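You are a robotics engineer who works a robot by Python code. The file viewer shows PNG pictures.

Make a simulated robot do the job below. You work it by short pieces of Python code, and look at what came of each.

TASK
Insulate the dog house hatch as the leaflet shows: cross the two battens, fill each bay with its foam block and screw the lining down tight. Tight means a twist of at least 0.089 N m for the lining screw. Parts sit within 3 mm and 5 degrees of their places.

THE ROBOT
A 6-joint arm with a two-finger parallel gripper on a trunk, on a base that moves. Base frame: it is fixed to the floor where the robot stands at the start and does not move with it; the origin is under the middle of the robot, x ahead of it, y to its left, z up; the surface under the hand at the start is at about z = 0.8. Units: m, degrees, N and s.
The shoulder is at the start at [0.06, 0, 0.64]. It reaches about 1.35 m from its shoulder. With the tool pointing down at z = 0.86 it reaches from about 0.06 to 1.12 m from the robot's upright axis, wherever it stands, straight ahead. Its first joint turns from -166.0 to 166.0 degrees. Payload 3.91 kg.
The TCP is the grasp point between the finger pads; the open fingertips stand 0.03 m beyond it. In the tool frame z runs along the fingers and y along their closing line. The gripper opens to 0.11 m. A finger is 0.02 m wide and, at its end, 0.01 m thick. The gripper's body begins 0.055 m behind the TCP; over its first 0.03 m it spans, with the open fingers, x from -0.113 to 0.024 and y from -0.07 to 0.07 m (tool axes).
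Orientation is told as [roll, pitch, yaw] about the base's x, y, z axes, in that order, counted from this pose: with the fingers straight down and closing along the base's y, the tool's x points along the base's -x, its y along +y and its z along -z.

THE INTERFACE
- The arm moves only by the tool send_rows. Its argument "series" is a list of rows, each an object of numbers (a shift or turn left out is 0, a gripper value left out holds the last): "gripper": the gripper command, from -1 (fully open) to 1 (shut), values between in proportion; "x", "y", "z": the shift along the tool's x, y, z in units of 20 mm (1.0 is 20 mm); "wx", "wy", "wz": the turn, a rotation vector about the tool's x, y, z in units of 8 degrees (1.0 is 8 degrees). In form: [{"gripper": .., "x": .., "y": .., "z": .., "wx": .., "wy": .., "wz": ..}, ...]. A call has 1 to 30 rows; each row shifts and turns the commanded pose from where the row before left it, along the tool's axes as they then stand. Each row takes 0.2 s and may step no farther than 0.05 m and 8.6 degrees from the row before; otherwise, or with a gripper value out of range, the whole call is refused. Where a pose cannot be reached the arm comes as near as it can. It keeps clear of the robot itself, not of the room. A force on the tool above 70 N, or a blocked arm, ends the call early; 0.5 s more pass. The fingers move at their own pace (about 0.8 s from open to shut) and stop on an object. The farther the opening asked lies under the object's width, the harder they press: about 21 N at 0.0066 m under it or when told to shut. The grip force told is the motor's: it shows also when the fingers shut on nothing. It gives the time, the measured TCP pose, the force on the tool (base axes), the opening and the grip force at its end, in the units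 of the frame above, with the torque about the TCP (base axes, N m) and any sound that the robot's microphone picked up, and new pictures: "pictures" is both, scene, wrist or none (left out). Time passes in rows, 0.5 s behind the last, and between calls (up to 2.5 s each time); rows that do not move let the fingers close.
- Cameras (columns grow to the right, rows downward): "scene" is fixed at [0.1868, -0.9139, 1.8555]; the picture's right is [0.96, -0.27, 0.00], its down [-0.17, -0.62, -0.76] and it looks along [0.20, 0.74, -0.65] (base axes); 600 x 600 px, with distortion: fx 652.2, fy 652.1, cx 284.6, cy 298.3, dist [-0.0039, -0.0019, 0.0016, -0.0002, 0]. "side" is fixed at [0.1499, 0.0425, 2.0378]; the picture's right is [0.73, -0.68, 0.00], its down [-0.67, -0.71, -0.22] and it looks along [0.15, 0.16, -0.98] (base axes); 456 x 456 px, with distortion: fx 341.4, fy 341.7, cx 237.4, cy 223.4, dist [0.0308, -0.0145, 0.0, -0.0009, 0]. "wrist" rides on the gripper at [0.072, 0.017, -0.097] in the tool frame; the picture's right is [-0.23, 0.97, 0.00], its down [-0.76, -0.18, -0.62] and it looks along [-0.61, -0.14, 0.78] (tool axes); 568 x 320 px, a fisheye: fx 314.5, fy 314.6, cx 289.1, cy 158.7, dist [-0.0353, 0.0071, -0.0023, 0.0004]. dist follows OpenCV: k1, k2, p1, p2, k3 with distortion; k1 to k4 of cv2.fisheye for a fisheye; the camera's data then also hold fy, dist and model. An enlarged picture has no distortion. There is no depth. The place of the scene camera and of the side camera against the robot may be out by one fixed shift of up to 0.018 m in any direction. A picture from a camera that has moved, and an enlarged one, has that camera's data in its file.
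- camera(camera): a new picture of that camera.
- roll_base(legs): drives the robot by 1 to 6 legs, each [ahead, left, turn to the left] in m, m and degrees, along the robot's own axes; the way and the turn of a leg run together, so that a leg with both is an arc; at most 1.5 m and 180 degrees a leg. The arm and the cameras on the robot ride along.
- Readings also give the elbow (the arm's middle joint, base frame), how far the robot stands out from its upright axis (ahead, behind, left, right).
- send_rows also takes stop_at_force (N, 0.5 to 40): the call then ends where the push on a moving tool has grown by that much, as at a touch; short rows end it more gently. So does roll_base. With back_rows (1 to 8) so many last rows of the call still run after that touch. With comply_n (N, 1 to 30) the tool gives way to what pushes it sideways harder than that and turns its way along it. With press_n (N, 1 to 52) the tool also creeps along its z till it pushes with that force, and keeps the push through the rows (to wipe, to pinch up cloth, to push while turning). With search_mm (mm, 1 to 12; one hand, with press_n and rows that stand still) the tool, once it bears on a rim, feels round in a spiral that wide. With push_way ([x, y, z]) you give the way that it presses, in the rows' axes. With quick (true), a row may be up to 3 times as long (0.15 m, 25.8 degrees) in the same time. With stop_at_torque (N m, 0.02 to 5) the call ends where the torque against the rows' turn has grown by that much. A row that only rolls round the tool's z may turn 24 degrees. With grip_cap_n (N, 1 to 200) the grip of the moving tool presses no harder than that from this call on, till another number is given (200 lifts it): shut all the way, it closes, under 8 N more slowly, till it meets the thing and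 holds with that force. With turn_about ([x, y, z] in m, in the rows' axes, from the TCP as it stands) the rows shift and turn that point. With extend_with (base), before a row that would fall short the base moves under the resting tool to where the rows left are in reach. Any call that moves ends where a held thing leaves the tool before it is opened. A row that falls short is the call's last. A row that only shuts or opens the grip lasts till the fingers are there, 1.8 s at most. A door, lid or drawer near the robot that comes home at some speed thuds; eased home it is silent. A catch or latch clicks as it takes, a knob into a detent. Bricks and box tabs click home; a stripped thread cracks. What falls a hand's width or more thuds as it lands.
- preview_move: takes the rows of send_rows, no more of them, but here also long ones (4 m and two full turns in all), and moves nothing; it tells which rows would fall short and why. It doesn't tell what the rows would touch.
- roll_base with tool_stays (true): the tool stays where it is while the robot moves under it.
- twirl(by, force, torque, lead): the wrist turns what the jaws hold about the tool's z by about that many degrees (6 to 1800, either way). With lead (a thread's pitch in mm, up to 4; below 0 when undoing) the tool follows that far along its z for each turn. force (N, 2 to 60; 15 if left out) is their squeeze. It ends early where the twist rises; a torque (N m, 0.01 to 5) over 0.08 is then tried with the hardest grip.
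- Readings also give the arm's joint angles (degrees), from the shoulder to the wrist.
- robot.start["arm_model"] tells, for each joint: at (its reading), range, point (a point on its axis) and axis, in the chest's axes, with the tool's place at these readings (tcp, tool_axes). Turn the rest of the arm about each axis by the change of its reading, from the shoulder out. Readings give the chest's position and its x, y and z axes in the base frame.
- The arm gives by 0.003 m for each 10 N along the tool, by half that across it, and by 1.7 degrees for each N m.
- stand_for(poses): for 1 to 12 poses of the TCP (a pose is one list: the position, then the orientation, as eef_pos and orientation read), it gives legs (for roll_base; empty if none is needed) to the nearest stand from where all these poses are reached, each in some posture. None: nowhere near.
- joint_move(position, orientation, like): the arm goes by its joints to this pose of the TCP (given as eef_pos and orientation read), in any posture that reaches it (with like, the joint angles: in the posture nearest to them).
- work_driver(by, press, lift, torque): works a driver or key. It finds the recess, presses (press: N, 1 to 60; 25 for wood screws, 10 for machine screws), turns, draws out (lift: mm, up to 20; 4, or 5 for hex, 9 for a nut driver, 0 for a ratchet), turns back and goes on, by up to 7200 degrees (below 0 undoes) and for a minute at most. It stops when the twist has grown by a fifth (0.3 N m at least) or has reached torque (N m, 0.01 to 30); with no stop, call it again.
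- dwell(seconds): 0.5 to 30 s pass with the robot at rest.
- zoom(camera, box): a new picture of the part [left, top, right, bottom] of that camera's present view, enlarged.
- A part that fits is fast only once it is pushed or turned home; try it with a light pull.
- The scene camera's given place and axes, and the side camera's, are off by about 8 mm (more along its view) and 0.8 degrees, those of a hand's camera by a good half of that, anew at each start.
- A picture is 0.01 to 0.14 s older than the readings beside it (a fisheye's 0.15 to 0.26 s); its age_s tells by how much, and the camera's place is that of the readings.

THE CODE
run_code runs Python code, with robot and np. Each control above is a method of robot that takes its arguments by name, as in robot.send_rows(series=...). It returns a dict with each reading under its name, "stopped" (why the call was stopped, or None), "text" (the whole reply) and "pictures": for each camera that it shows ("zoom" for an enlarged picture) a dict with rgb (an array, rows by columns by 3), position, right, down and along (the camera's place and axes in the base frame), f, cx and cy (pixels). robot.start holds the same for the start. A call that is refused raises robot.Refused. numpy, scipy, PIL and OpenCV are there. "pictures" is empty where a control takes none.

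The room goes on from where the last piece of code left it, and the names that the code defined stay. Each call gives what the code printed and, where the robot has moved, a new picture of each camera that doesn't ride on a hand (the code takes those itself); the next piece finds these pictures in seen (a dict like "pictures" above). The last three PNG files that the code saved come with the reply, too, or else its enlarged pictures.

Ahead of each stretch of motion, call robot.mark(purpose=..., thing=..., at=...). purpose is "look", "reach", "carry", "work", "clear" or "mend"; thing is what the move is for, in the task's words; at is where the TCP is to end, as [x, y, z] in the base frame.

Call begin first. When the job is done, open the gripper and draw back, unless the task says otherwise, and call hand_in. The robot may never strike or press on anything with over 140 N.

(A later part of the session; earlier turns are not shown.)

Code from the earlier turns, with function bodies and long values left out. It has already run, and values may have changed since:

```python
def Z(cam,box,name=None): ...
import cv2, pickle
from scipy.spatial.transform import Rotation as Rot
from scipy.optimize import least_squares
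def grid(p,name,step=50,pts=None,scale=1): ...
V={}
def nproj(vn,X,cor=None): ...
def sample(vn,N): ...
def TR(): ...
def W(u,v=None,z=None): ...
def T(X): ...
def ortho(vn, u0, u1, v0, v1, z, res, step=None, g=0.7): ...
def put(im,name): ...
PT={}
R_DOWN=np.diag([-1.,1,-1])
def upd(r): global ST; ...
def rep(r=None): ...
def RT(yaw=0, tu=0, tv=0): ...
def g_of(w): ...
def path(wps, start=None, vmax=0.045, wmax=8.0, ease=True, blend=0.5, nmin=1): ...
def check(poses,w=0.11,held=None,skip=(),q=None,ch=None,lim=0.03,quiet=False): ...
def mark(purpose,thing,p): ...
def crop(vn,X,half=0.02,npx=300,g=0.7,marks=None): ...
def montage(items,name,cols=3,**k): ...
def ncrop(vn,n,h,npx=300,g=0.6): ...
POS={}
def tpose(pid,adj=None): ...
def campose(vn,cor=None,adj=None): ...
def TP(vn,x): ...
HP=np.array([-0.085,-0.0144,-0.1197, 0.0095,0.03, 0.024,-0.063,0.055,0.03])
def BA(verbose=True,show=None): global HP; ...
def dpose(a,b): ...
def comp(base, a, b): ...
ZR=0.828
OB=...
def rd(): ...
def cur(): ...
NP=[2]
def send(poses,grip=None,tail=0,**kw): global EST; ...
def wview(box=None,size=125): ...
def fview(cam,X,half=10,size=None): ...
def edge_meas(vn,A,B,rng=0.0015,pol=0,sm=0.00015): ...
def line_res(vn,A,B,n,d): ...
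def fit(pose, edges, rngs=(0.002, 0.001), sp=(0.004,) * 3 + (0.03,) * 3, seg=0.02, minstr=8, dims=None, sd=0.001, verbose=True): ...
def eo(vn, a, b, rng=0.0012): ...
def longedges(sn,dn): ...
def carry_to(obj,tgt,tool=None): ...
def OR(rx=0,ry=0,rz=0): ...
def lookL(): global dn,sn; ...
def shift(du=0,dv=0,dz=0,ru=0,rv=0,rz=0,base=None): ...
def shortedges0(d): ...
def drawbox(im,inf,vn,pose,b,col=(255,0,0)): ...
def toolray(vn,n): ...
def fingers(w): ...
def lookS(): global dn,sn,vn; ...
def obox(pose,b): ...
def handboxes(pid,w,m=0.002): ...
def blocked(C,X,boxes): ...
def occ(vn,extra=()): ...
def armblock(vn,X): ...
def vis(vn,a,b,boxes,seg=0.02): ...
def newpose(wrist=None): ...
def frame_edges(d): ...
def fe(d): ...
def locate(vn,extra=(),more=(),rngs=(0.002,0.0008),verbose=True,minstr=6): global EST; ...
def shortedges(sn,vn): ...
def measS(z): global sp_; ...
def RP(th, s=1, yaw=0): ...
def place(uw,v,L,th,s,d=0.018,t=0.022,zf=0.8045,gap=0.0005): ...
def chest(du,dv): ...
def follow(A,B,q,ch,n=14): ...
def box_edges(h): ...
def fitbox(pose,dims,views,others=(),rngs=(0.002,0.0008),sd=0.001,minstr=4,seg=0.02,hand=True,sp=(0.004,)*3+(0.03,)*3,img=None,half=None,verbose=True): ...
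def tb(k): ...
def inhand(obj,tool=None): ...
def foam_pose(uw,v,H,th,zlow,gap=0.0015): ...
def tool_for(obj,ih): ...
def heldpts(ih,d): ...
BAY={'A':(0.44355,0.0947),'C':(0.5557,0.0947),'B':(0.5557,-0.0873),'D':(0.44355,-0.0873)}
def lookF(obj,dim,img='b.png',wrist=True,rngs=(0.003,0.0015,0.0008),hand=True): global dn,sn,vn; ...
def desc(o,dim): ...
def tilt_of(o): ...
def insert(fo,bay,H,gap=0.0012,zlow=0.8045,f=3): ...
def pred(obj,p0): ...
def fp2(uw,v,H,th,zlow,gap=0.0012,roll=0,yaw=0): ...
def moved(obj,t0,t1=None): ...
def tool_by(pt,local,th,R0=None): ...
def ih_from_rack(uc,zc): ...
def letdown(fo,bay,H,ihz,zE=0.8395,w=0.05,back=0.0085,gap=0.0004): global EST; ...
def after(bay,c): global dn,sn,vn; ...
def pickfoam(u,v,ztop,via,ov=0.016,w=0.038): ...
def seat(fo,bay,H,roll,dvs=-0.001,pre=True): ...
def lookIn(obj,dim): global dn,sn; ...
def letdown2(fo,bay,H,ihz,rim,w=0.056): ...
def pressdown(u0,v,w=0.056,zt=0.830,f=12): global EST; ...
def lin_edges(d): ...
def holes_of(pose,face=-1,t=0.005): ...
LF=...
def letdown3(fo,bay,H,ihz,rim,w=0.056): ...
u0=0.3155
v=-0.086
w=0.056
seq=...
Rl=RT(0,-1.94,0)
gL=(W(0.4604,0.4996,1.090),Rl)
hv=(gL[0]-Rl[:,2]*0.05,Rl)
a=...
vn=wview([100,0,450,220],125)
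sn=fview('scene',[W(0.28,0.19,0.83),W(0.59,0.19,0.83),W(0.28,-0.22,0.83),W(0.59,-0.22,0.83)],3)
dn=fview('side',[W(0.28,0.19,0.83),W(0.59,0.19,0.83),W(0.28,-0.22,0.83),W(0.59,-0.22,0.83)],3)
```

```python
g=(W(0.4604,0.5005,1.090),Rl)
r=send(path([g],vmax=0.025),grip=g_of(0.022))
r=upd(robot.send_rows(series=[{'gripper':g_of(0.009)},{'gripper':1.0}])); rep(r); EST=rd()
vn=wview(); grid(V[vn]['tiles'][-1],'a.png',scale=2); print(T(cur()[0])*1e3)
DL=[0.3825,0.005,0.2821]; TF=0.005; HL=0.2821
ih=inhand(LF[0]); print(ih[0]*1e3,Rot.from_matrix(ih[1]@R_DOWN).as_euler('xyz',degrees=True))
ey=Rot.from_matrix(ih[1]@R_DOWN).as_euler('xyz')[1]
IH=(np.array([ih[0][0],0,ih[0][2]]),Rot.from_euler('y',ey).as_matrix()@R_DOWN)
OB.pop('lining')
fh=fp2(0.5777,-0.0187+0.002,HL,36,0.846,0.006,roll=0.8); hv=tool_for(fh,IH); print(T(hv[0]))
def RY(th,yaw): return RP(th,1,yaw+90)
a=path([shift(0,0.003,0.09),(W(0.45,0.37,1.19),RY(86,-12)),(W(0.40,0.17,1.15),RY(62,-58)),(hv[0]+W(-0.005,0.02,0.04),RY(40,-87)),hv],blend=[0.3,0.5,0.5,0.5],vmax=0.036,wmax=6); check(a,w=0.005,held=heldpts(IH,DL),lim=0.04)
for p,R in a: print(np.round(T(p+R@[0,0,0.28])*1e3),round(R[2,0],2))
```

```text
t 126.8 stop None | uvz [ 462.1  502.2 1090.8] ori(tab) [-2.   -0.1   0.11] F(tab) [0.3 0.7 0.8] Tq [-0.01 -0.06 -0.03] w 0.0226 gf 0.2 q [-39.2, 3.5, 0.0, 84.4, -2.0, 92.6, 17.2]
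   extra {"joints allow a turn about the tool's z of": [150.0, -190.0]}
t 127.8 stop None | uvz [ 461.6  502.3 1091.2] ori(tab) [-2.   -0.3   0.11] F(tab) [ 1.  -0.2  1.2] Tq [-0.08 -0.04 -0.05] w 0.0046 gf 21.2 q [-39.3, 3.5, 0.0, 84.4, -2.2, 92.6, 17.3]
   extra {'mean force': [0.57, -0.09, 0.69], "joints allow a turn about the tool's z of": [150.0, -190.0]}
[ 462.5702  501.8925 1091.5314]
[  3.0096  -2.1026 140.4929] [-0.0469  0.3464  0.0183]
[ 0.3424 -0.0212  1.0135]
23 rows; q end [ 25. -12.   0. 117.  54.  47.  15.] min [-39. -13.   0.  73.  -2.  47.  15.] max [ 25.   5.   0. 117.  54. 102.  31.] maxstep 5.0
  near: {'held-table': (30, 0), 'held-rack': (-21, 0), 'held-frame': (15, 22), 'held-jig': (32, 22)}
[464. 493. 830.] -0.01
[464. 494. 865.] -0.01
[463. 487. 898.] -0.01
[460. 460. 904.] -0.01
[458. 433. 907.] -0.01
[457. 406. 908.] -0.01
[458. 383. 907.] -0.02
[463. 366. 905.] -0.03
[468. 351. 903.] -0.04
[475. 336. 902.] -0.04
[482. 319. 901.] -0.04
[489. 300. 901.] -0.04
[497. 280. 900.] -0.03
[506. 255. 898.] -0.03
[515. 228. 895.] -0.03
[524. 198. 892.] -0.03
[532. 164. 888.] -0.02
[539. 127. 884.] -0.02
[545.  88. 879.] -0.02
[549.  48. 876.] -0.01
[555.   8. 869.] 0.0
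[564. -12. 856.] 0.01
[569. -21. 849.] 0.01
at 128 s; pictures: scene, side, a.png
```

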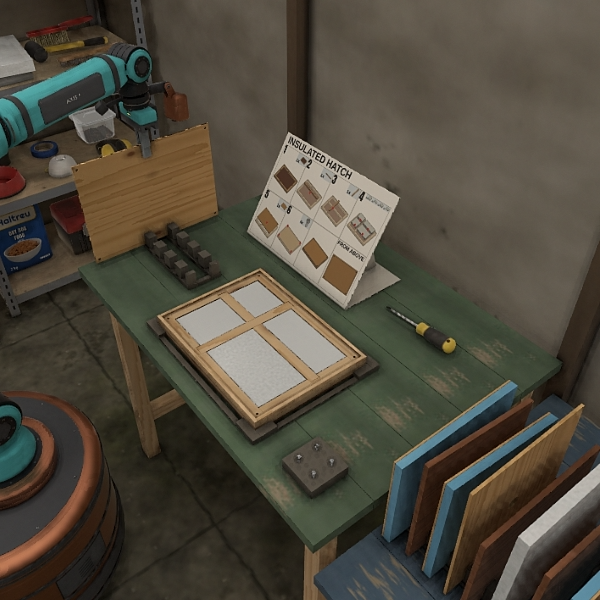

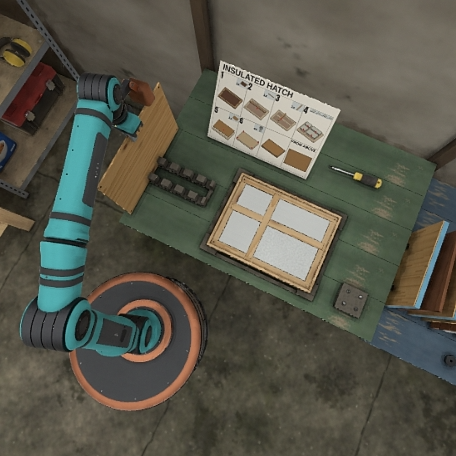

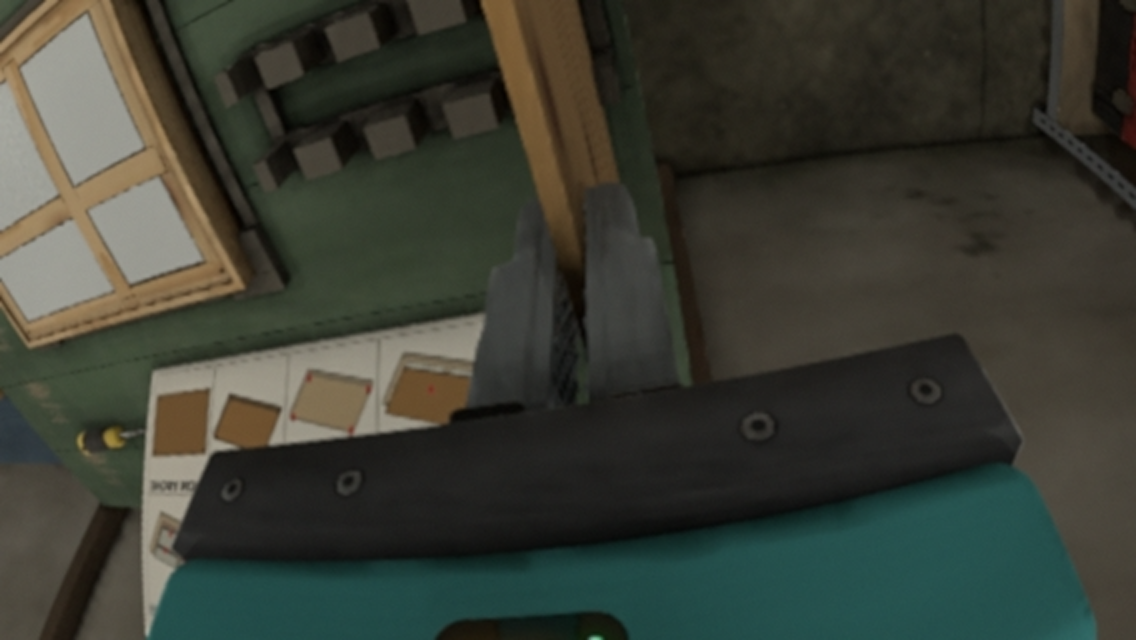

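```python
mark('carry','lining',tool_for(fp2(0.5777,-0.0187,HL,36,0.8285),IH)[0])
r=send(a)
def lookLin(obj,rngs=(0.006,0.003,0.0012,0.0007),img='b.png'):
    global sn,dn
    newpose(); hh=np.array(DL)/2; cs=np.array([[x,y,z] for x in (-1,1) for y in (-1,1) for z in (-1,1)])*hh@obj[1].T+obj[0]
    sn=fview('scene',cs,8); dn=fview('side',cs,8)
    montage([(k,obj[0]+obj[1]@np.array([x*0.181,0.0025,z*0.131])) for k in (sn,dn) for z in (-1,1) for x in (-1,1)],'a.png',cols=4,half=0.025,npx=280)
lookLin(moved(fh,hv)); ob_=moved(fh,hv)
```

```text
t 133.0 stop None | uvz [ 341.1  -23.2 1014.6] ori(tab) [ 53.1    0.4  -90.39] F(tab) [ 0.2  0.  -2.6] Tq [-0.01  0.37  0.  ] w 0.005 gf 21.0 q [25.7, -11.7, 0.0, 116.2, 52.7, 47.5, 15.7]
   extra {"joints allow a turn about the tool's z of": [150.0, -180.0]}
at 133 s; pictures: scene, side, a.png
```

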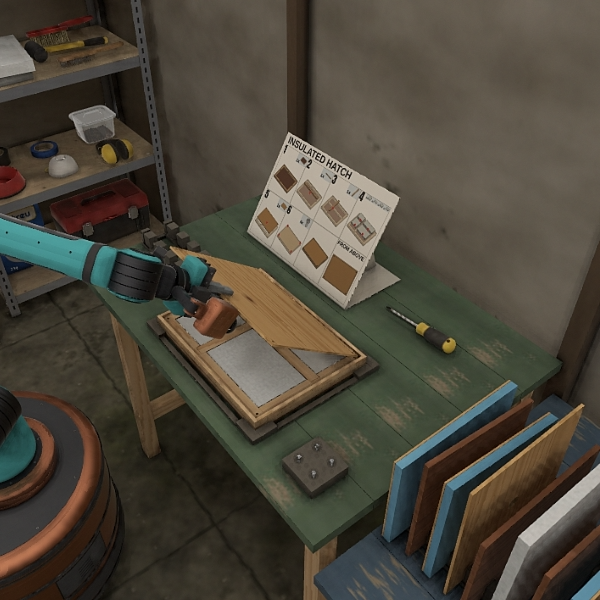

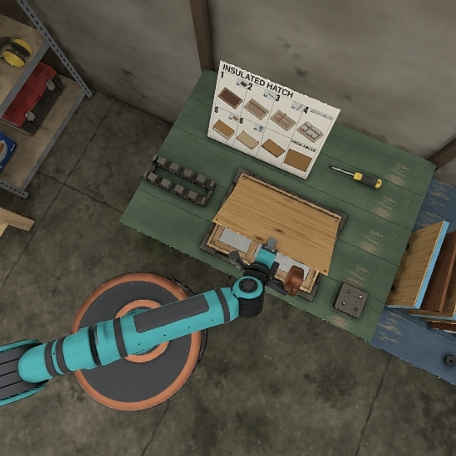

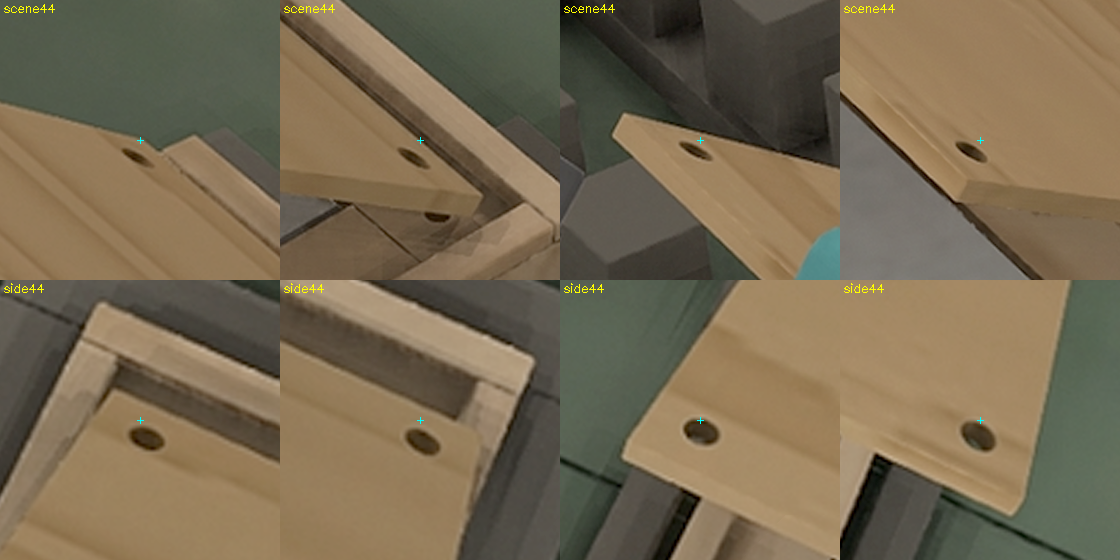

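```python
def darkblob(k,X,half=0.009,npx=180):
    im,inf=crop(k,X,half=half,npx=npx,g=1); n=nproj(k,X)
    xs=np.arange(npx); N=np.stack(np.meshgrid(inf[0][0]+xs*inf[1],inf[0][1]+xs*inf[1]),-1); im=sample(k,N).astype(float)
    g=cv2.GaussianBlur(im[...,0],(0,0),2); yy,xx=np.mgrid[:npx,:npx]; rr=np.hypot(xx-npx/2,yy-npx/2)
    i=np.unravel_index(np.argmin(g+1000*(rr>npx*0.3)),g.shape); bg=np.median(g); th=g[i]+0.62*(bg-g[i])
    _,lab=cv2.connectedComponents((g<th).astype(np.uint8)); m=(lab==lab[i]).astype(np.uint8)
    c,_=cv2.findContours(m,cv2.RETR_EXTERNAL,cv2.CHAIN_APPROX_NONE); h=cv2.convexHull(c[0]); M=cv2.moments(h)
    if M['m00']<10 or g[i]>0.75*bg: return None
    area=M['m00']*(2*half/npx*1e3)**2
    if area>45 or area<4: return None
    return inf[0]+inf[1]*np.array([M['m10'],M['m01']])/M['m00']
HO=np.array([[x*0.181,0.0025,z*0.131] for z in (-1,1) for x in (-1,1)])
def fitlin(obj,views=None,its=2):
    views=views or (sn,dn); p0,R0=obj; x=np.zeros(6)
    def P(x): return p0+x[:3],Rot.from_rotvec(x[3:]).as_matrix()@R0
    for it in range(its):
        p,R=P(x); ob=[(k,h,darkblob(k,p+R@h)) for k in views for h in HO]; ob=[o for o in ob if o[2] is not None]
        def f(x):
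            p,R=P(x); return np.r_[np.concatenate([(nproj(k,p+R@h)-n)*np.linalg.norm(campose(k)[0]-p)/0.0002 for k,h,n in ob]),x/np.r_[[0.005]*3,[0.03]*3]]
        s=least_squares(f,x,loss='soft_l1',x_scale=0.001); x=s.x
    o=P(x); print('lin',len(ob),'res',np.round(np.linalg.norm(f(x)[:-6].reshape(-1,2),axis=1)*0.2,2),'pos',np.round(T(o[0])*1e3,2),'rot',np.round(Rot.from_matrix(TR().T@o[1]).as_euler('xyz',degrees=True),2)); desc(o,DL); return o
lo=fitlin((ob_[0]+W(-0.002,0,-0.002),ob_[1])); print(inhand(lo)[0]*1e3)
```

```text
lin 7 res [0.19 0.06 0.05 0.26 0.08 0.04 0.14] pos [450.98 -21.82 929.23] rot [ 52.93   0.48 -90.3 ]
   far bottom [array([563. , 169.6, 843.8]), array([ 561. , -212.9,  840.6])]
   far top [array([566. , 169.5, 847.8]), array([ 564. , -212.9,  844.6])]
   near bottom [array([ 337.9,  169.3, 1013.9]), array([ 335.9, -213.2, 1010.6])]
   near top [array([ 340.9,  169.3, 1017.9]), array([ 339. , -213.2, 1014.6])]
[  1.5695  -2.3025 139.1427]
at 133 s; pictures: none, as the robot has not moved
```

```python
th=tilt_of(lo)
seq=[(-0.0175,0.840,0.8,0.008),(-0.016,0.8375,1.0,0.004),(-0.016,0.8345,1.0,0.003),(-0.0165,0.833,1.0,0.003),(-0.0195,0.8328,1.0,0.003)]
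a=[carry_to(lo,fp2(0.5778,vv,HL,th,z,gp,ro)) for vv,z,ro,gp in seq]
t0=cur(); r=send(a,stop_at_force=5)
ob_=moved(lo,t0); lookLin(ob_); lo=fitlin(ob_)
```

```text
t 134.6 stop None | uvz [ 350.4  -20.5 1005.6] ori(tab) [ 53.7    0.8  -89.99] F(tab) [-0.6  0.  -3.1] Tq [-0.03  0.32 -0.01] w 0.005 gf 21.2 q [24.9, -10.9, 0.0, 116.7, 54.5, 46.6, 14.2]
   extra {"joints allow a turn about the tool's z of": [150.0, -180.0]}
lin 7 res [0.07 0.16 0.06 0.22 0.03 0.04 0.15] pos [461.63 -18.95 920.17] rot [ 53.49   0.83 -89.8 ]
   far bottom [array([572.9, 173.9, 837. ]), array([ 574.2, -208.6,  831.5])]
   far top [array([575.8, 173.9, 841. ]), array([ 577.1, -208.6,  835.5])]
   near bottom [array([ 346.1,  170.7, 1004.8]), array([ 347.4, -211.8,  999.3])]
   near top [array([ 349.1,  170.7, 1008.9]), array([ 350.4, -211.8, 1003.3])]
at 135 s; pictures: scene, side, a.png
```

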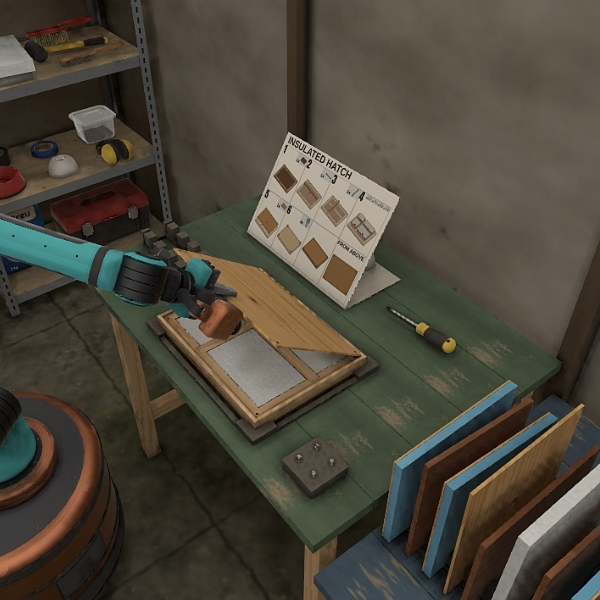

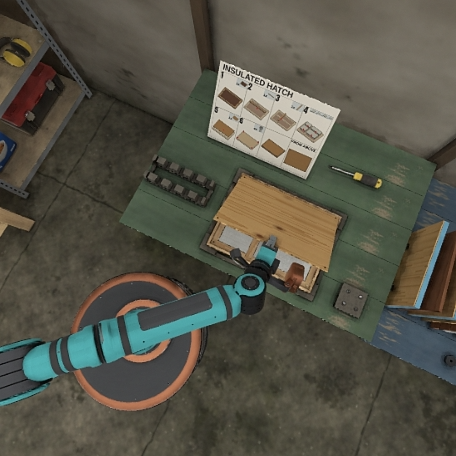

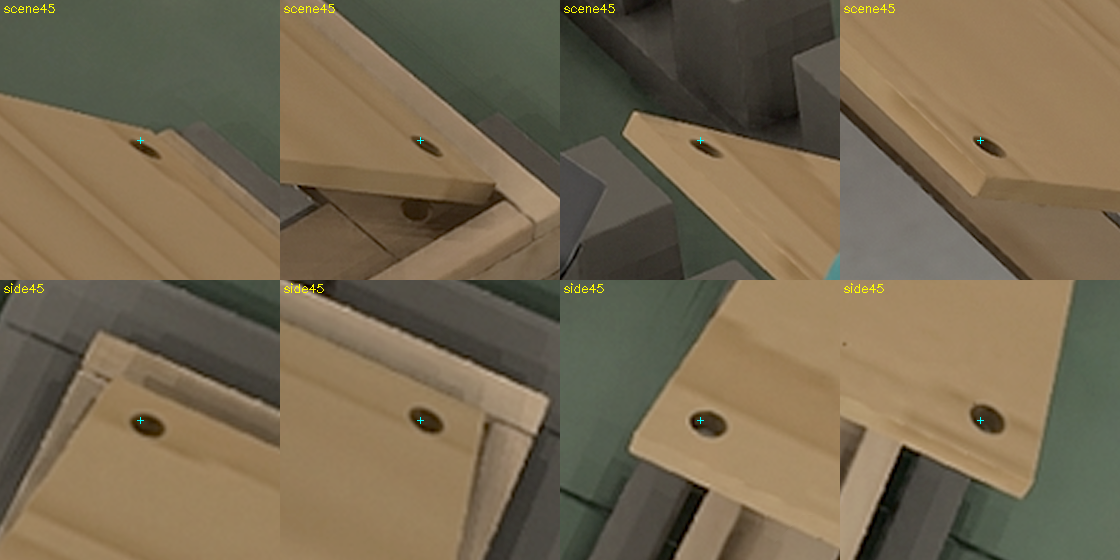

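```python
th=tilt_of(lo)
seq=[(-0.019,0.8328,0.9,0.002),(-0.0198,0.8322,0.9,0.002),(-0.0198,0.8318,0.9,0.002),(-0.0197,0.8305,0.6,0.002),(-0.0195,0.829,0.25,0.002),(-0.0193,0.8278,0,0.002)]
a=[carry_to(lo,fp2(0.5778,vv,HL,th,z,gp,ro)) for vv,z,ro,gp in seq]
t0=cur(); r=send(a,stop_at_force=5)
ob_=moved(lo,t0); lookLin(ob_); lo=fitlin(ob_); print(inhand(lo)[0]*1e3)
```

```text
t 136.2 stop None | uvz [350.6 -21.  998. ] ori(tab) [ 54.2    0.5  -90.09] F(tab) [-2.6  0.5 -0.4] Tq [0.14 0.01 0.  ] w 0.005 gf 21.1 q [24.9, -11.0, 0.0, 117.6, 55.7, 45.9, 12.7]
   extra {"joints allow a turn about the tool's z of": [160.0, -180.0]}
lin 7 res [0.18 0.03 0.03 0.27 0.05 0.06 0.24] pos [461.24 -17.85 915.34] rot [ 54.05   0.68 -89.92]
   far bottom [array([573.7, 174.5, 832.8]), array([ 574.2, -207.9,  828.2])]
   far top [array([576.6, 174.5, 836.8]), array([ 577.1, -208. ,  832.3])]
   near bottom [array([345.3, 172.3, 998.4]), array([ 345.9, -210.2,  993.9])]
   near top [array([ 348.3,  172.2, 1002.4]), array([ 348.8, -210.3,  997.9])]
[  2.5691  -2.3315 138.1128]
at 136 s; pictures: scene, side, a.png
```

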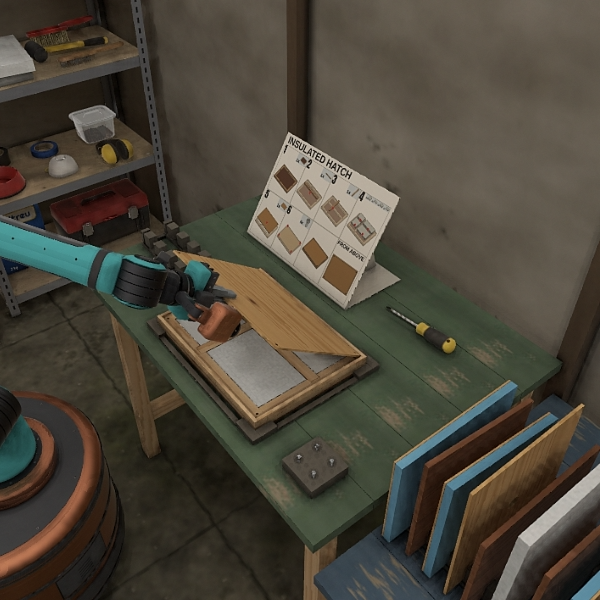

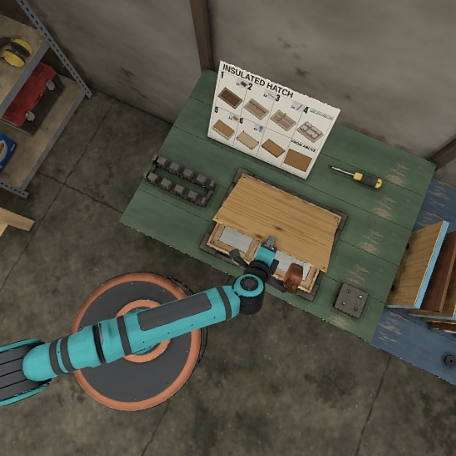

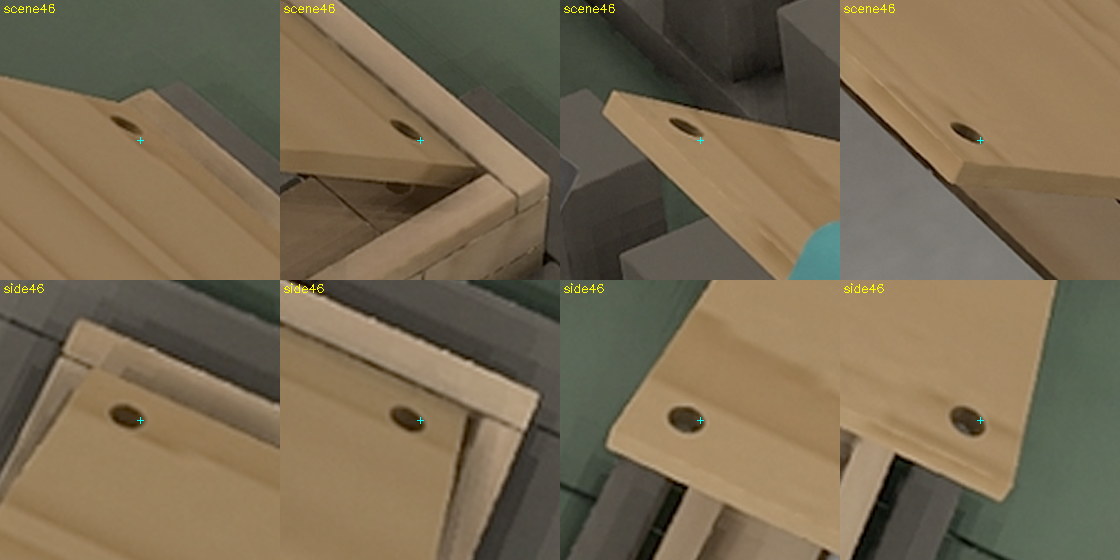

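```python
a=[shift(-0.002,0,0.003),shift(-0.002,-0.0025,0.0035)]
mark('mend','lining',a[-1][0])
r=send(a)
ob_=(lo[0]+W(-0.001,-0.0025,0.001),lo[1]); lookLin(ob_); lo=fitlin(ob_); print(inhand(lo)[0]*1e3)
```

```text
t 137.3 stop None | uvz [ 348.4  -22.9 1000.9] ori(tab) [ 53.6    0.2  -89.99] F(tab) [-0.   0.5 -2.6] Tq [0.05 0.34 0.02] w 0.005 gf 21.0 q [25.1, -11.0, 0.0, 117.2, 54.6, 46.3, 13.3]
   extra {"joints allow a turn about the tool's z of": [160.0, -180.0]}
lin 7 res [0.24 0.03 0.07 0.33 0.06 0.01 0.2 ] pos [458.91 -20.11 916.53] rot [ 53.45   0.39 -89.75]
   far bottom [array([569.9, 172.2, 831.8]), array([ 571.5, -210.3,  829.2])]
   far top [array([572.9, 172.2, 835.8]), array([ 574.5, -210.3,  833.2])]
   near bottom [array([343.3, 170.1, 999.8]), array([ 344.9, -212.4,  997.2])]
   near top [array([ 346.3,  170.1, 1003.8]), array([ 347.9, -212.4, 1001.2])]
[  2.4858  -2.3513 139.0086]
at 137 s; pictures: scene, side, a.png
```

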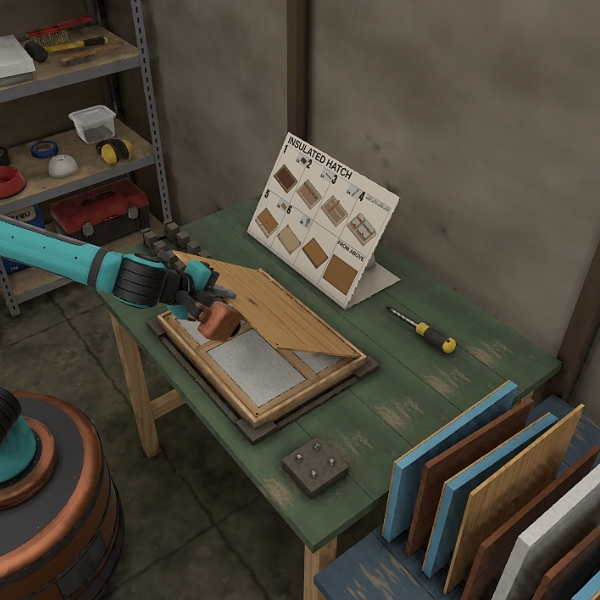

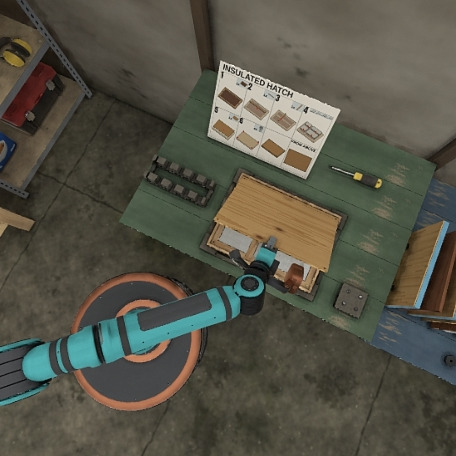

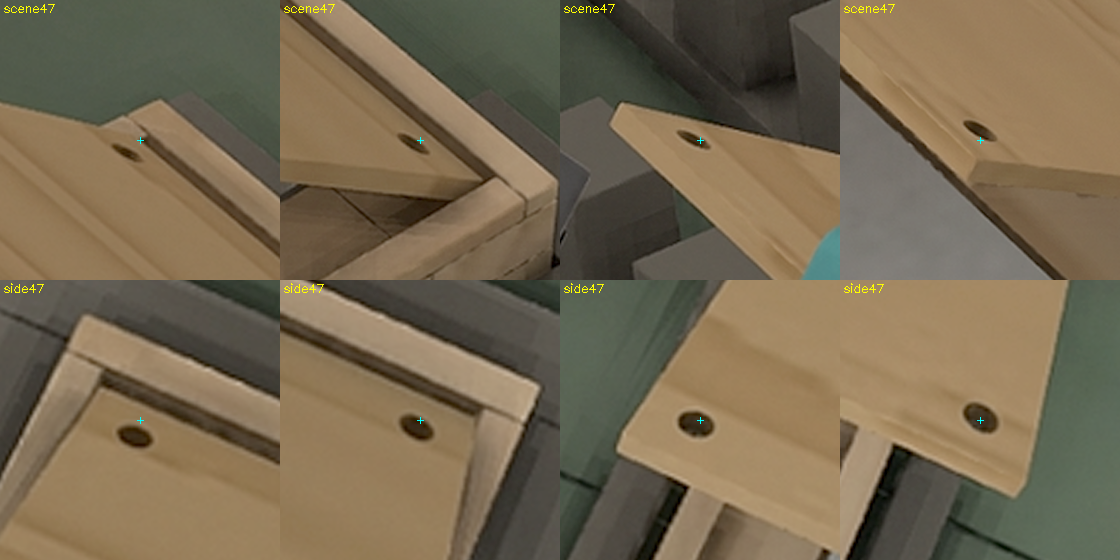

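```python
th=tilt_of(lo)
seq=[(th,0.8285,0.2,0.1,0.0035),(th,0.8272,0,0,0.003),(34,0.827,0,0,0.0025),(30.5,0.8268,0,0,0.002),(27,0.8268,0,0,0.002),(23.5,0.8268,0,0,0.002),(21,0.8268,0,0,0.002),(20,0.8268,0,0,0.002)]
a=[carry_to(lo,fp2(0.5778,-0.0189,HL,t_,z,gp,ro,ya)) for t_,z,ro,ya,gp in seq]
check(a,w=0.005,lim=0.03)
mark('carry','lining',a[-1][0])
t0=cur(); r=send(a)
ob_=moved(lo,t0); lookLin(ob_); lo=fitlin(ob_); print(inhand(lo)[0]*1e3)
```

```text
8 rows; q end [ 31. -11.   0. 131.  89.  48. -23.] min [ 24. -12.   0. 117.  54.  44. -23.] max [ 31. -11.   0. 131.  89.  48.  13.] maxstep 8.0
  near: {}
t 139.5 stop None | uvz [311.9 -21.8 927.1] ori(tab) [ 70.2   -0.2  -90.39] F(tab) [-0.4 -1.  -2.9] Tq [-0.08  0.21 -0.03] w 0.005 gf 21.3 q [31.1, -11.3, 0.0, 131.2, 89.4, 48.2, -23.2]
   extra {"joints allow a turn about the tool's z of": [190.0, -150.0]}
lin 8 res [0.08 0.11 0.19 0.2  0.19 0.06 0.29 0.26] pos [441.88 -19.56 878.37] rot [ 70.08  -0.04 -89.84]
   far bottom [array([573.1, 172. , 827.8]), array([ 574.2, -210.5,  828.1])]
   far top [array([574.8, 172. , 832.5]), array([ 575.9, -210.5,  832.8])]
   near bottom [array([307.9, 171.4, 924. ]), array([ 308.9, -211.1,  924.2])]
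   near top [array([309.6, 171.4, 928.7]), array([ 310.6, -211.1,  928.9])]
[  3.2825  -1.8052 138.8141]
at 140 s; pictures: scene, side, a.png
```

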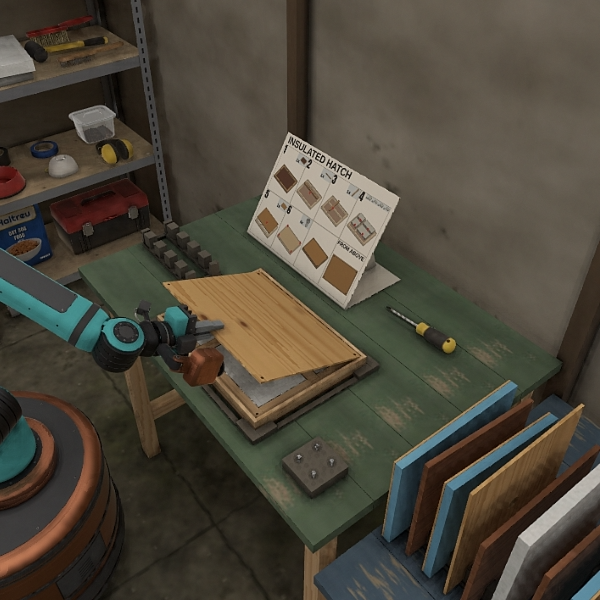

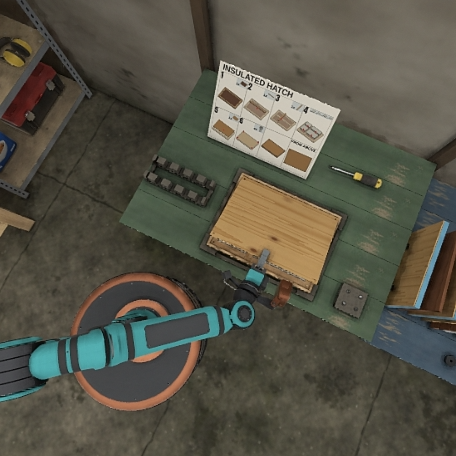

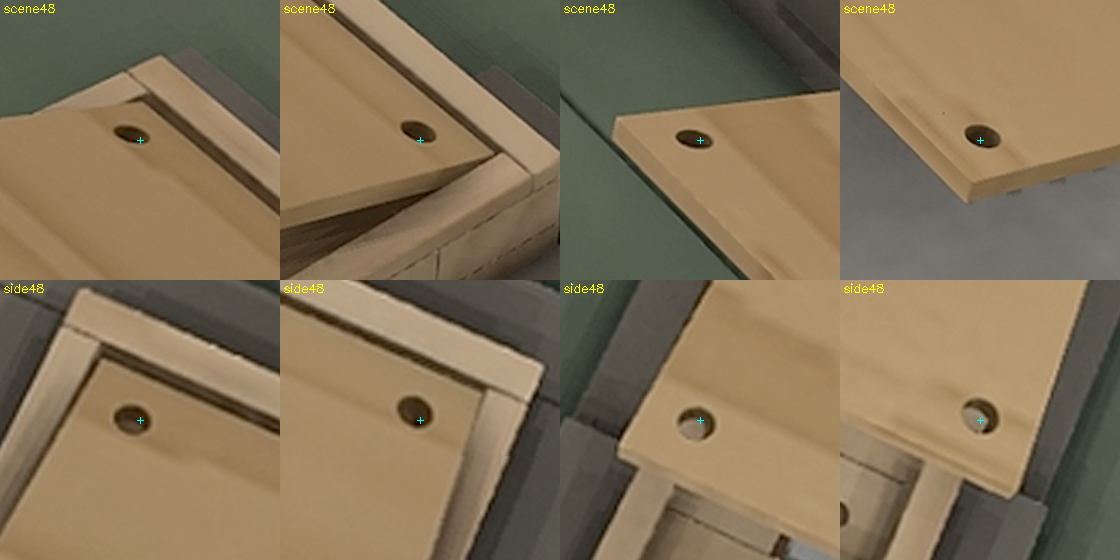

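```python
p,R=cur(); w=0.08; v=T(p)[1]+0.001; z0=-0.002
def EL(phi,gap): a=np.radians(phi); return W(0.5778-gap-0.005*np.sin(a)-HL*np.cos(a),v,0.828+HL*np.sin(a))
a=[(p+W(0,0.0003*i,0),R) for i in range(4)]; gr=[g_of(x) for x in (0.018,0.04,0.062,w)]
print(T(p+R@[0,-w/2,z0])*1e3,T(EL(12.5,0.001))*1e3)
for phi,th_,zz in ((12.4,26,z0),(12.2,34,z0),(12,42,z0),(11.8,50,z0),(11.5,58,z0),(11,66,z0),(10,73,0.001),(8.6,76,0.006),(7,76,0.012),(5.4,76,0.018),(4,76,0.023),(3,76,0.026),(2.7,76,0.027)):
    a.append(tool_by(EL(phi,0.0007),[0,-w/2,zz],th_)); gr.append(g_of(w))
check(a,w=w,lim=0.02)
for (p_,R_) in a[3:]: print(np.round(T(p_+R_@[0,-w/2,0.03])*1e3,1),np.round(T(p_+R_@[0,-w/2-0.0085,0.03])*1e3,1),np.round(T(p_+R_@[0,w/2,0.03])*1e3,1))
```

```text
[296.4332 -21.8068 890.1425] [300.3047 -20.7828 889.0576]
17 rows; q end [ 17.  -3.   0. 115.  10.  58.  46.] min [ 17. -11.   0. 114.  10.  43. -23.] max [ 31.  -3.   0. 131.  89.  59.  47.] maxstep 14.0
  near: {'fing-lipN': (3, 16), 'fing-frame': (8, 16)}
[326.5 -21.1 879.3] [323.7 -21.2 871.3] [353.6 -21.1 954.6]
[329.3 -20.8 874.5] [325.5 -20.8 866.9] [364.3 -20.8 946.5]
[326.8 -20.8 869.7] [322.1 -20.8 862.7] [371.6 -20.8 936. ]
[323.9 -20.8 865.2] [318.2 -20.8 858.9] [377.4 -20.8 924.7]
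[320.5 -20.8 861.2] [314.  -20.8 855.7] [381.8 -20.8 912.6]
[316.6 -20.8 857.1] [309.4 -20.8 852.6] [384.5 -20.8 899.5]
[312.2 -20.8 852.6] [304.5 -20.8 849.1] [385.3 -20.8 885.1]
[306.9 -20.8 849.3] [298.8 -20.8 846.8] [383.4 -20.8 872.6]
[303.2 -20.8 846.9] [295.  -20.8 844.8] [380.9 -20.8 866.3]
[300.8 -20.8 844.9] [292.6 -20.8 842.9] [378.5 -20.8 864.3]
[298.7 -20.8 842.9] [290.4 -20.8 840.8] [376.3 -20.8 862.3]
[297.  -20.8 840.9] [288.8 -20.8 838.8] [374.7 -20.8 860.2]
[296.1 -20.8 838.9] [287.8 -20.8 836.8] [373.7 -20.8 858.2]
[295.8 -20.8 838.4] [287.6 -20.8 836.3] [373.4 -20.8 857.7]
at 140 s; pictures: none, as the robot has not moved
```

```python
for i in range(4): a[i]=(p+W([0.0005,0.001,0.002,0.0035][i],0.0003*i,0),R)
a+= [tool_by(W(0.2905,v,0.839),[0,-w/2,0.03],76)]*2; gr+=[g_of(w)]*2
mark('work','lining',a[-1][0])
r=send(a,grip=gr)
ob_=(W(0.4357,-0.0187,0.8315),RP(0.4,1)@R_DOWN); lookLin(ob_); lo=fitlin(ob_)
vn='w'+str(NP[0]); pw=robot.camera(camera='wrist')['pictures']['wrist']; grid(pw,'b.png',scale=2)
```

```text
t 144.3 stop None | uvz [324.5 -19.8 879.1] ori(tab) [ 14.3    0.1  -90.19] F(tab) [-0.4 -0.2 -0.3] Tq [ 0.01  0.02 -0.02] w 0.0799 gf 0.1 q [17.8, -3.8, 0.0, 115.2, 10.5, 57.9, 45.7]
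   extra {"joints allow a turn about the tool's z of": [120.0, -210.0]}
lin 8 res [0.02 0.03 0.05 0.01 0.17 0.09 0.05 0.04] pos [436.   -19.06 830.43] rot [ 89.99  -0.05 -90.01]
   far bottom [array([577.1, 172.2, 827.7]), array([ 577. , -210.3,  828.1])]
   far top [array([577.1, 172.2, 832.7]), array([ 577. , -210.3,  833.1])]
   near bottom [array([295. , 172.2, 827.8]), array([ 294.9, -210.3,  828.1])]
   near top [array([295. , 172.2, 832.8]), array([ 294.9, -210.3,  833.1])]
at 144 s; pictures: scene, side, a.png, b.png
```

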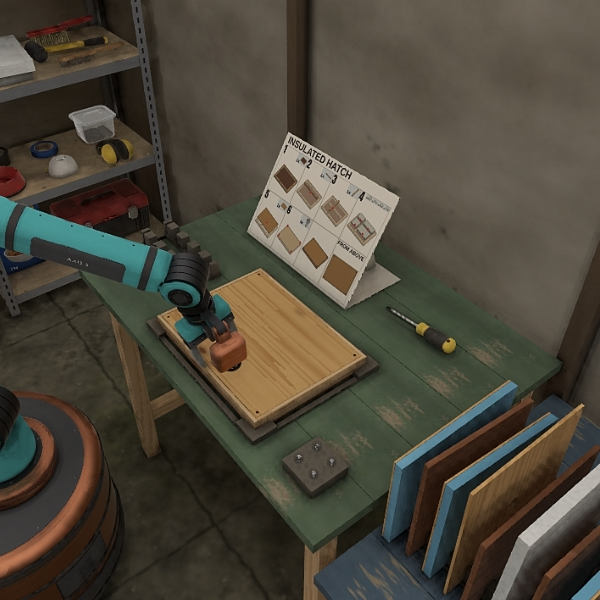

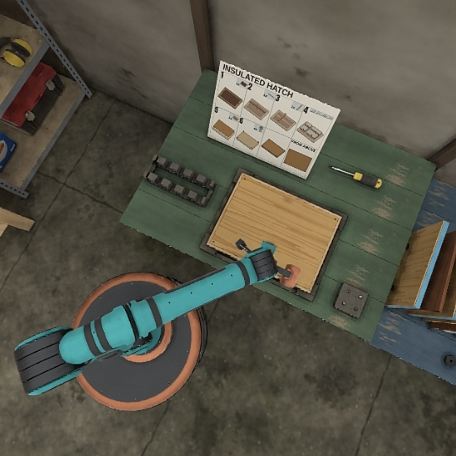

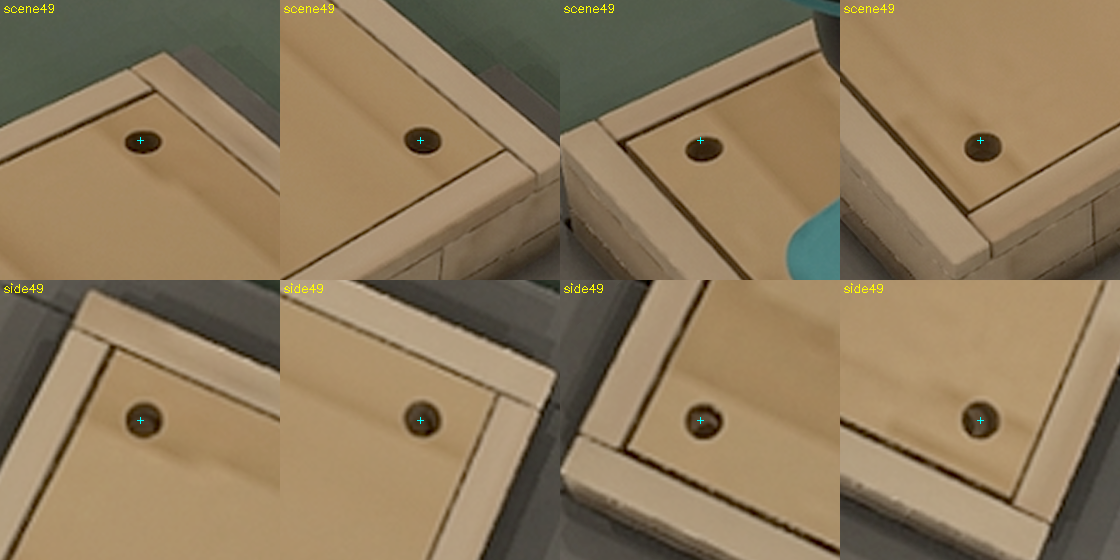

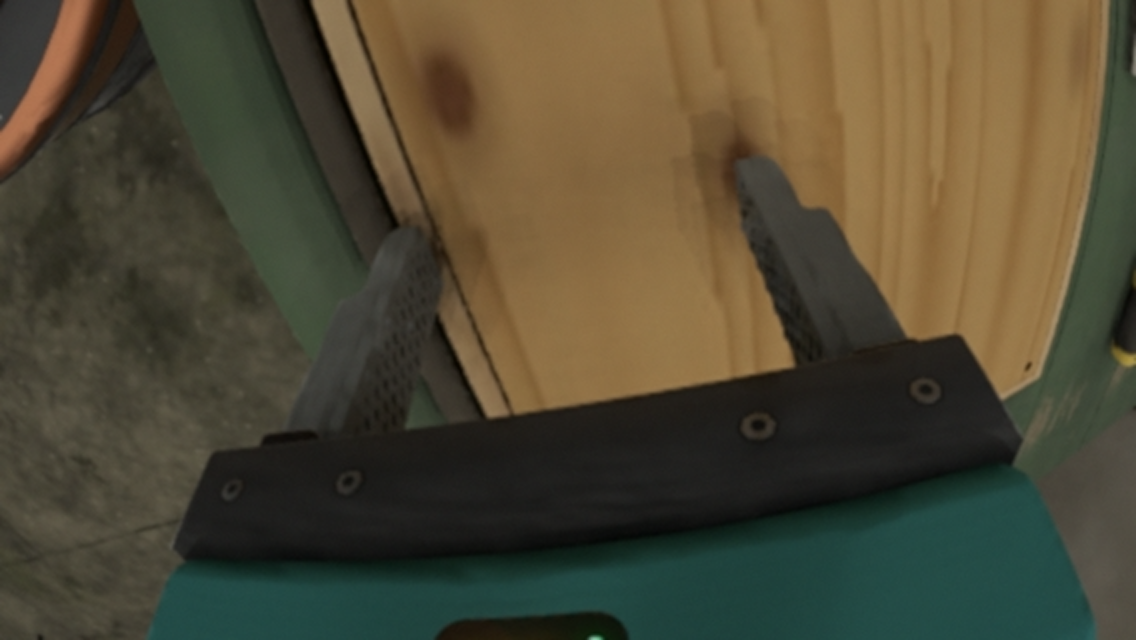

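```python
sn=fview('scene',W(0.326,-0.359,0.825)); dn=fview('side',W(0.326,-0.359,0.825))
S=[T(PT[k]) for k in ('s1','s2','s3','s4')]; print(np.array(S)*1e3)
montage([(k,W(s)-[0,0,0.006]) for k in (sn,dn) for s in S],'a.png',cols=4,half=0.016,npx=320)
Z('scene',[290,205,315,230],'b.png')
montage([('scene0',PT['drvtip']),('side0',PT['drvtip']),('w2',PT['drvtip']),('w0',W(0.326,-0.359,0.825))],'c.png',cols=4,half=0.03,npx=320)
```

```text
[[ 346.836  -337.6774  834.9217]
 [ 347.0682 -381.2172  834.8573]
 [ 303.4938 -337.5838  834.9513]
 [ 303.5301 -381.0966  834.8711]]
at 144 s; pictures: a.png, b.png, c.png
```

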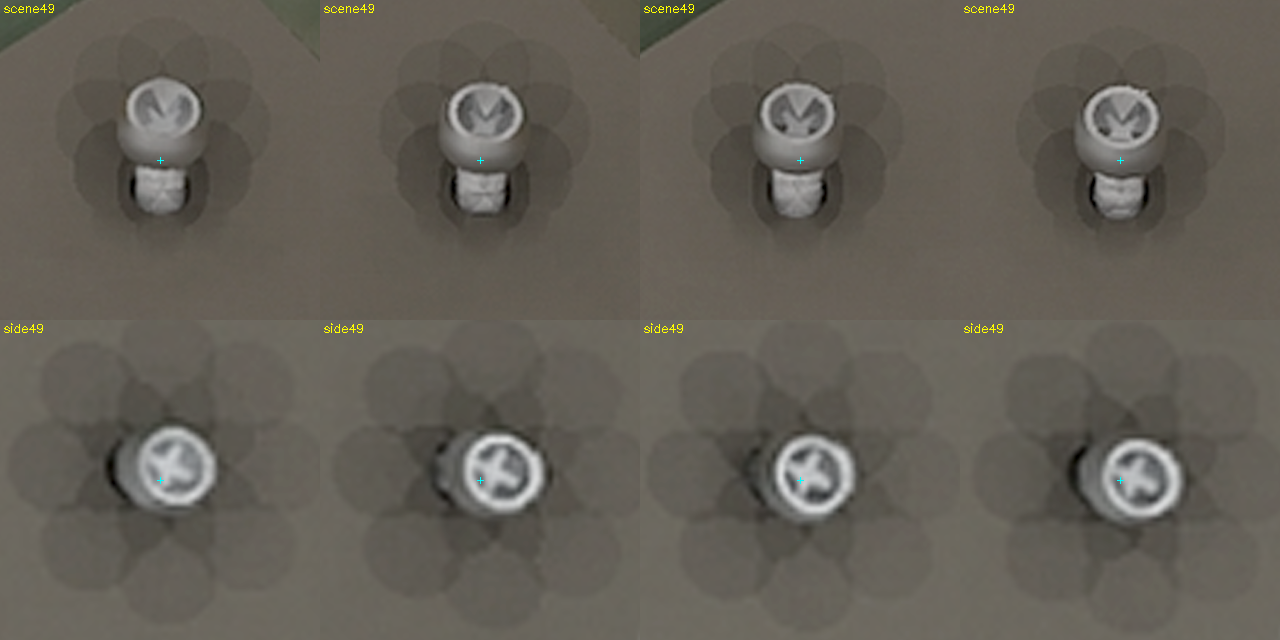

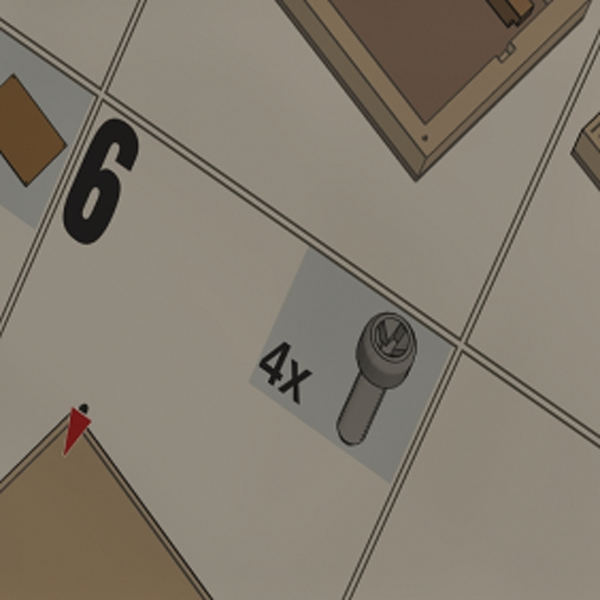

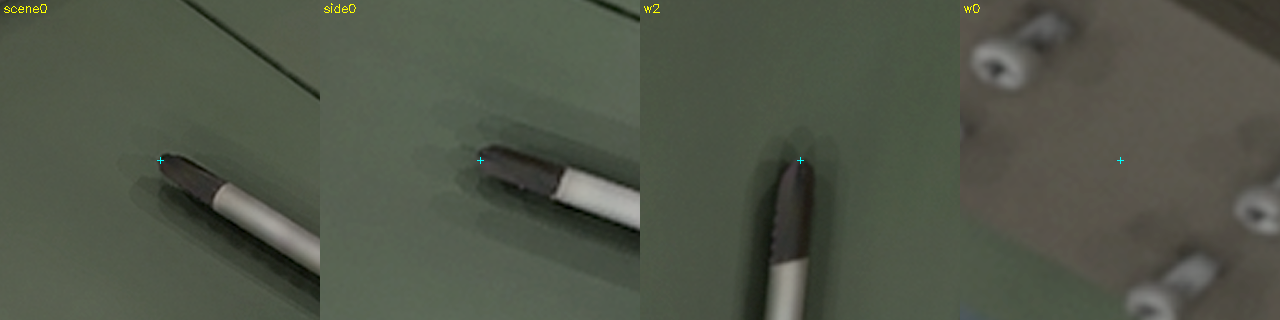

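```python
def bolt(k,X,half=0.007,npx=210,r_in=0.0007,r_ring=0.0015):
    C,R=campose(k); n=nproj(k,X); d=((X-C)@R)[2]; h=half/d; xs=np.linspace(-h,h,npx+1)[:-1]
    im=sample(k,np.stack(np.meshgrid(n[0]+xs,n[1]+xs),-1)).astype(float).mean(2); s=npx/(2*half)
    if (im==0).mean()>0.05: return None
    resp=cv2.GaussianBlur(im,(0,0),r_ring*s*0.6)-cv2.GaussianBlur(im,(0,0),r_in*s*0.45)
    ring=cv2.GaussianBlur(im,(0,0),r_ring*s*0.7)-cv2.GaussianBlur(im,(0,0),r_ring*s*1.6)
    sc=np.minimum(resp,ring*1.5); yy,xx=np.mgrid[:npx,:npx]; sc[np.hypot(xx-npx/2,yy-npx/2)>npx*0.36]=-99
    i=np.unravel_index(np.argmax(sc),sc.shape); m=np.hypot(xx-i[1],yy-i[0])<r_in*s*1.2
    j=np.unravel_index(np.argmax(np.where(m,resp,-99)),sc.shape); m=(np.hypot(xx-j[1],yy-j[0])<r_in*s*1.3)&(resp>0.6*resp[j]); wt=(resp-0.6*resp[j])[m]
    return n-h+2*h/npx*np.array([(xx[m]*wt).sum(),(yy[m]*wt).sum()])/wt.sum(),sc[i],d
cand=[]
for pid in ('17','23','24','28','29','30','34','35','40','41','16','10','11'):
    POS[pid]['adj']=POS[pid]['adj'] if pid not in ('41','35') else np.zeros(6)
    for cam in ('scene','side'):
        k=cam+pid
        if k not in V: continue
        for nm,loc in (('ob',HP[:3]),('rb1',[-HP[5],-HP[7],HP[6]]),('rb2',[-HP[5],-HP[8],HP[6]]),('rb1+',[-HP[5],HP[7],HP[6]]),('b1-',[HP[5],-HP[7],HP[6]]),('b2-',[HP[5],-HP[8],HP[6]])):
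            X=TP(k,loc); C,_=campose(k); nrm=tpose(pid)[1]@(np.array([0,-1,0]) if nm=='ob' else np.array([np.sign(loc[0]),0,0]))
            if nrm@(C-X)/np.linalg.norm(C-X)<0.3: continue
            b=bolt(k,X,**(dict(half=0.009,r_in=0.0016,r_ring=0.0035) if nm=='ob' else {}))
            if b is not None and b[1]>2: cand.append((nm,k,b))
print(len(cand))
ims=[]
for i,(nm,k,b) in enumerate(cand):
    im,_=ncrop(k,b[0],(0.007 if nm=='ob' else 0.004)/b[2],npx=120); im=im.copy(); cv2.drawMarker(im,(60,60),(255,0,0),cv2.MARKER_CROSS,5,1); cv2.putText(im,'%d %s %s'%(i,nm,k[:2]+k[-2:]),(2,10),0,0.36,(255,255,0),1); ims.append(im)
while len(ims)%10: ims.append(np.zeros_like(ims[0]))
put(np.vstack([np.hstack(ims[i:i+10]) for i in range(0,len(ims),10)]),'a.png')
```

```text
35
at 144 s; pictures: a.png
```

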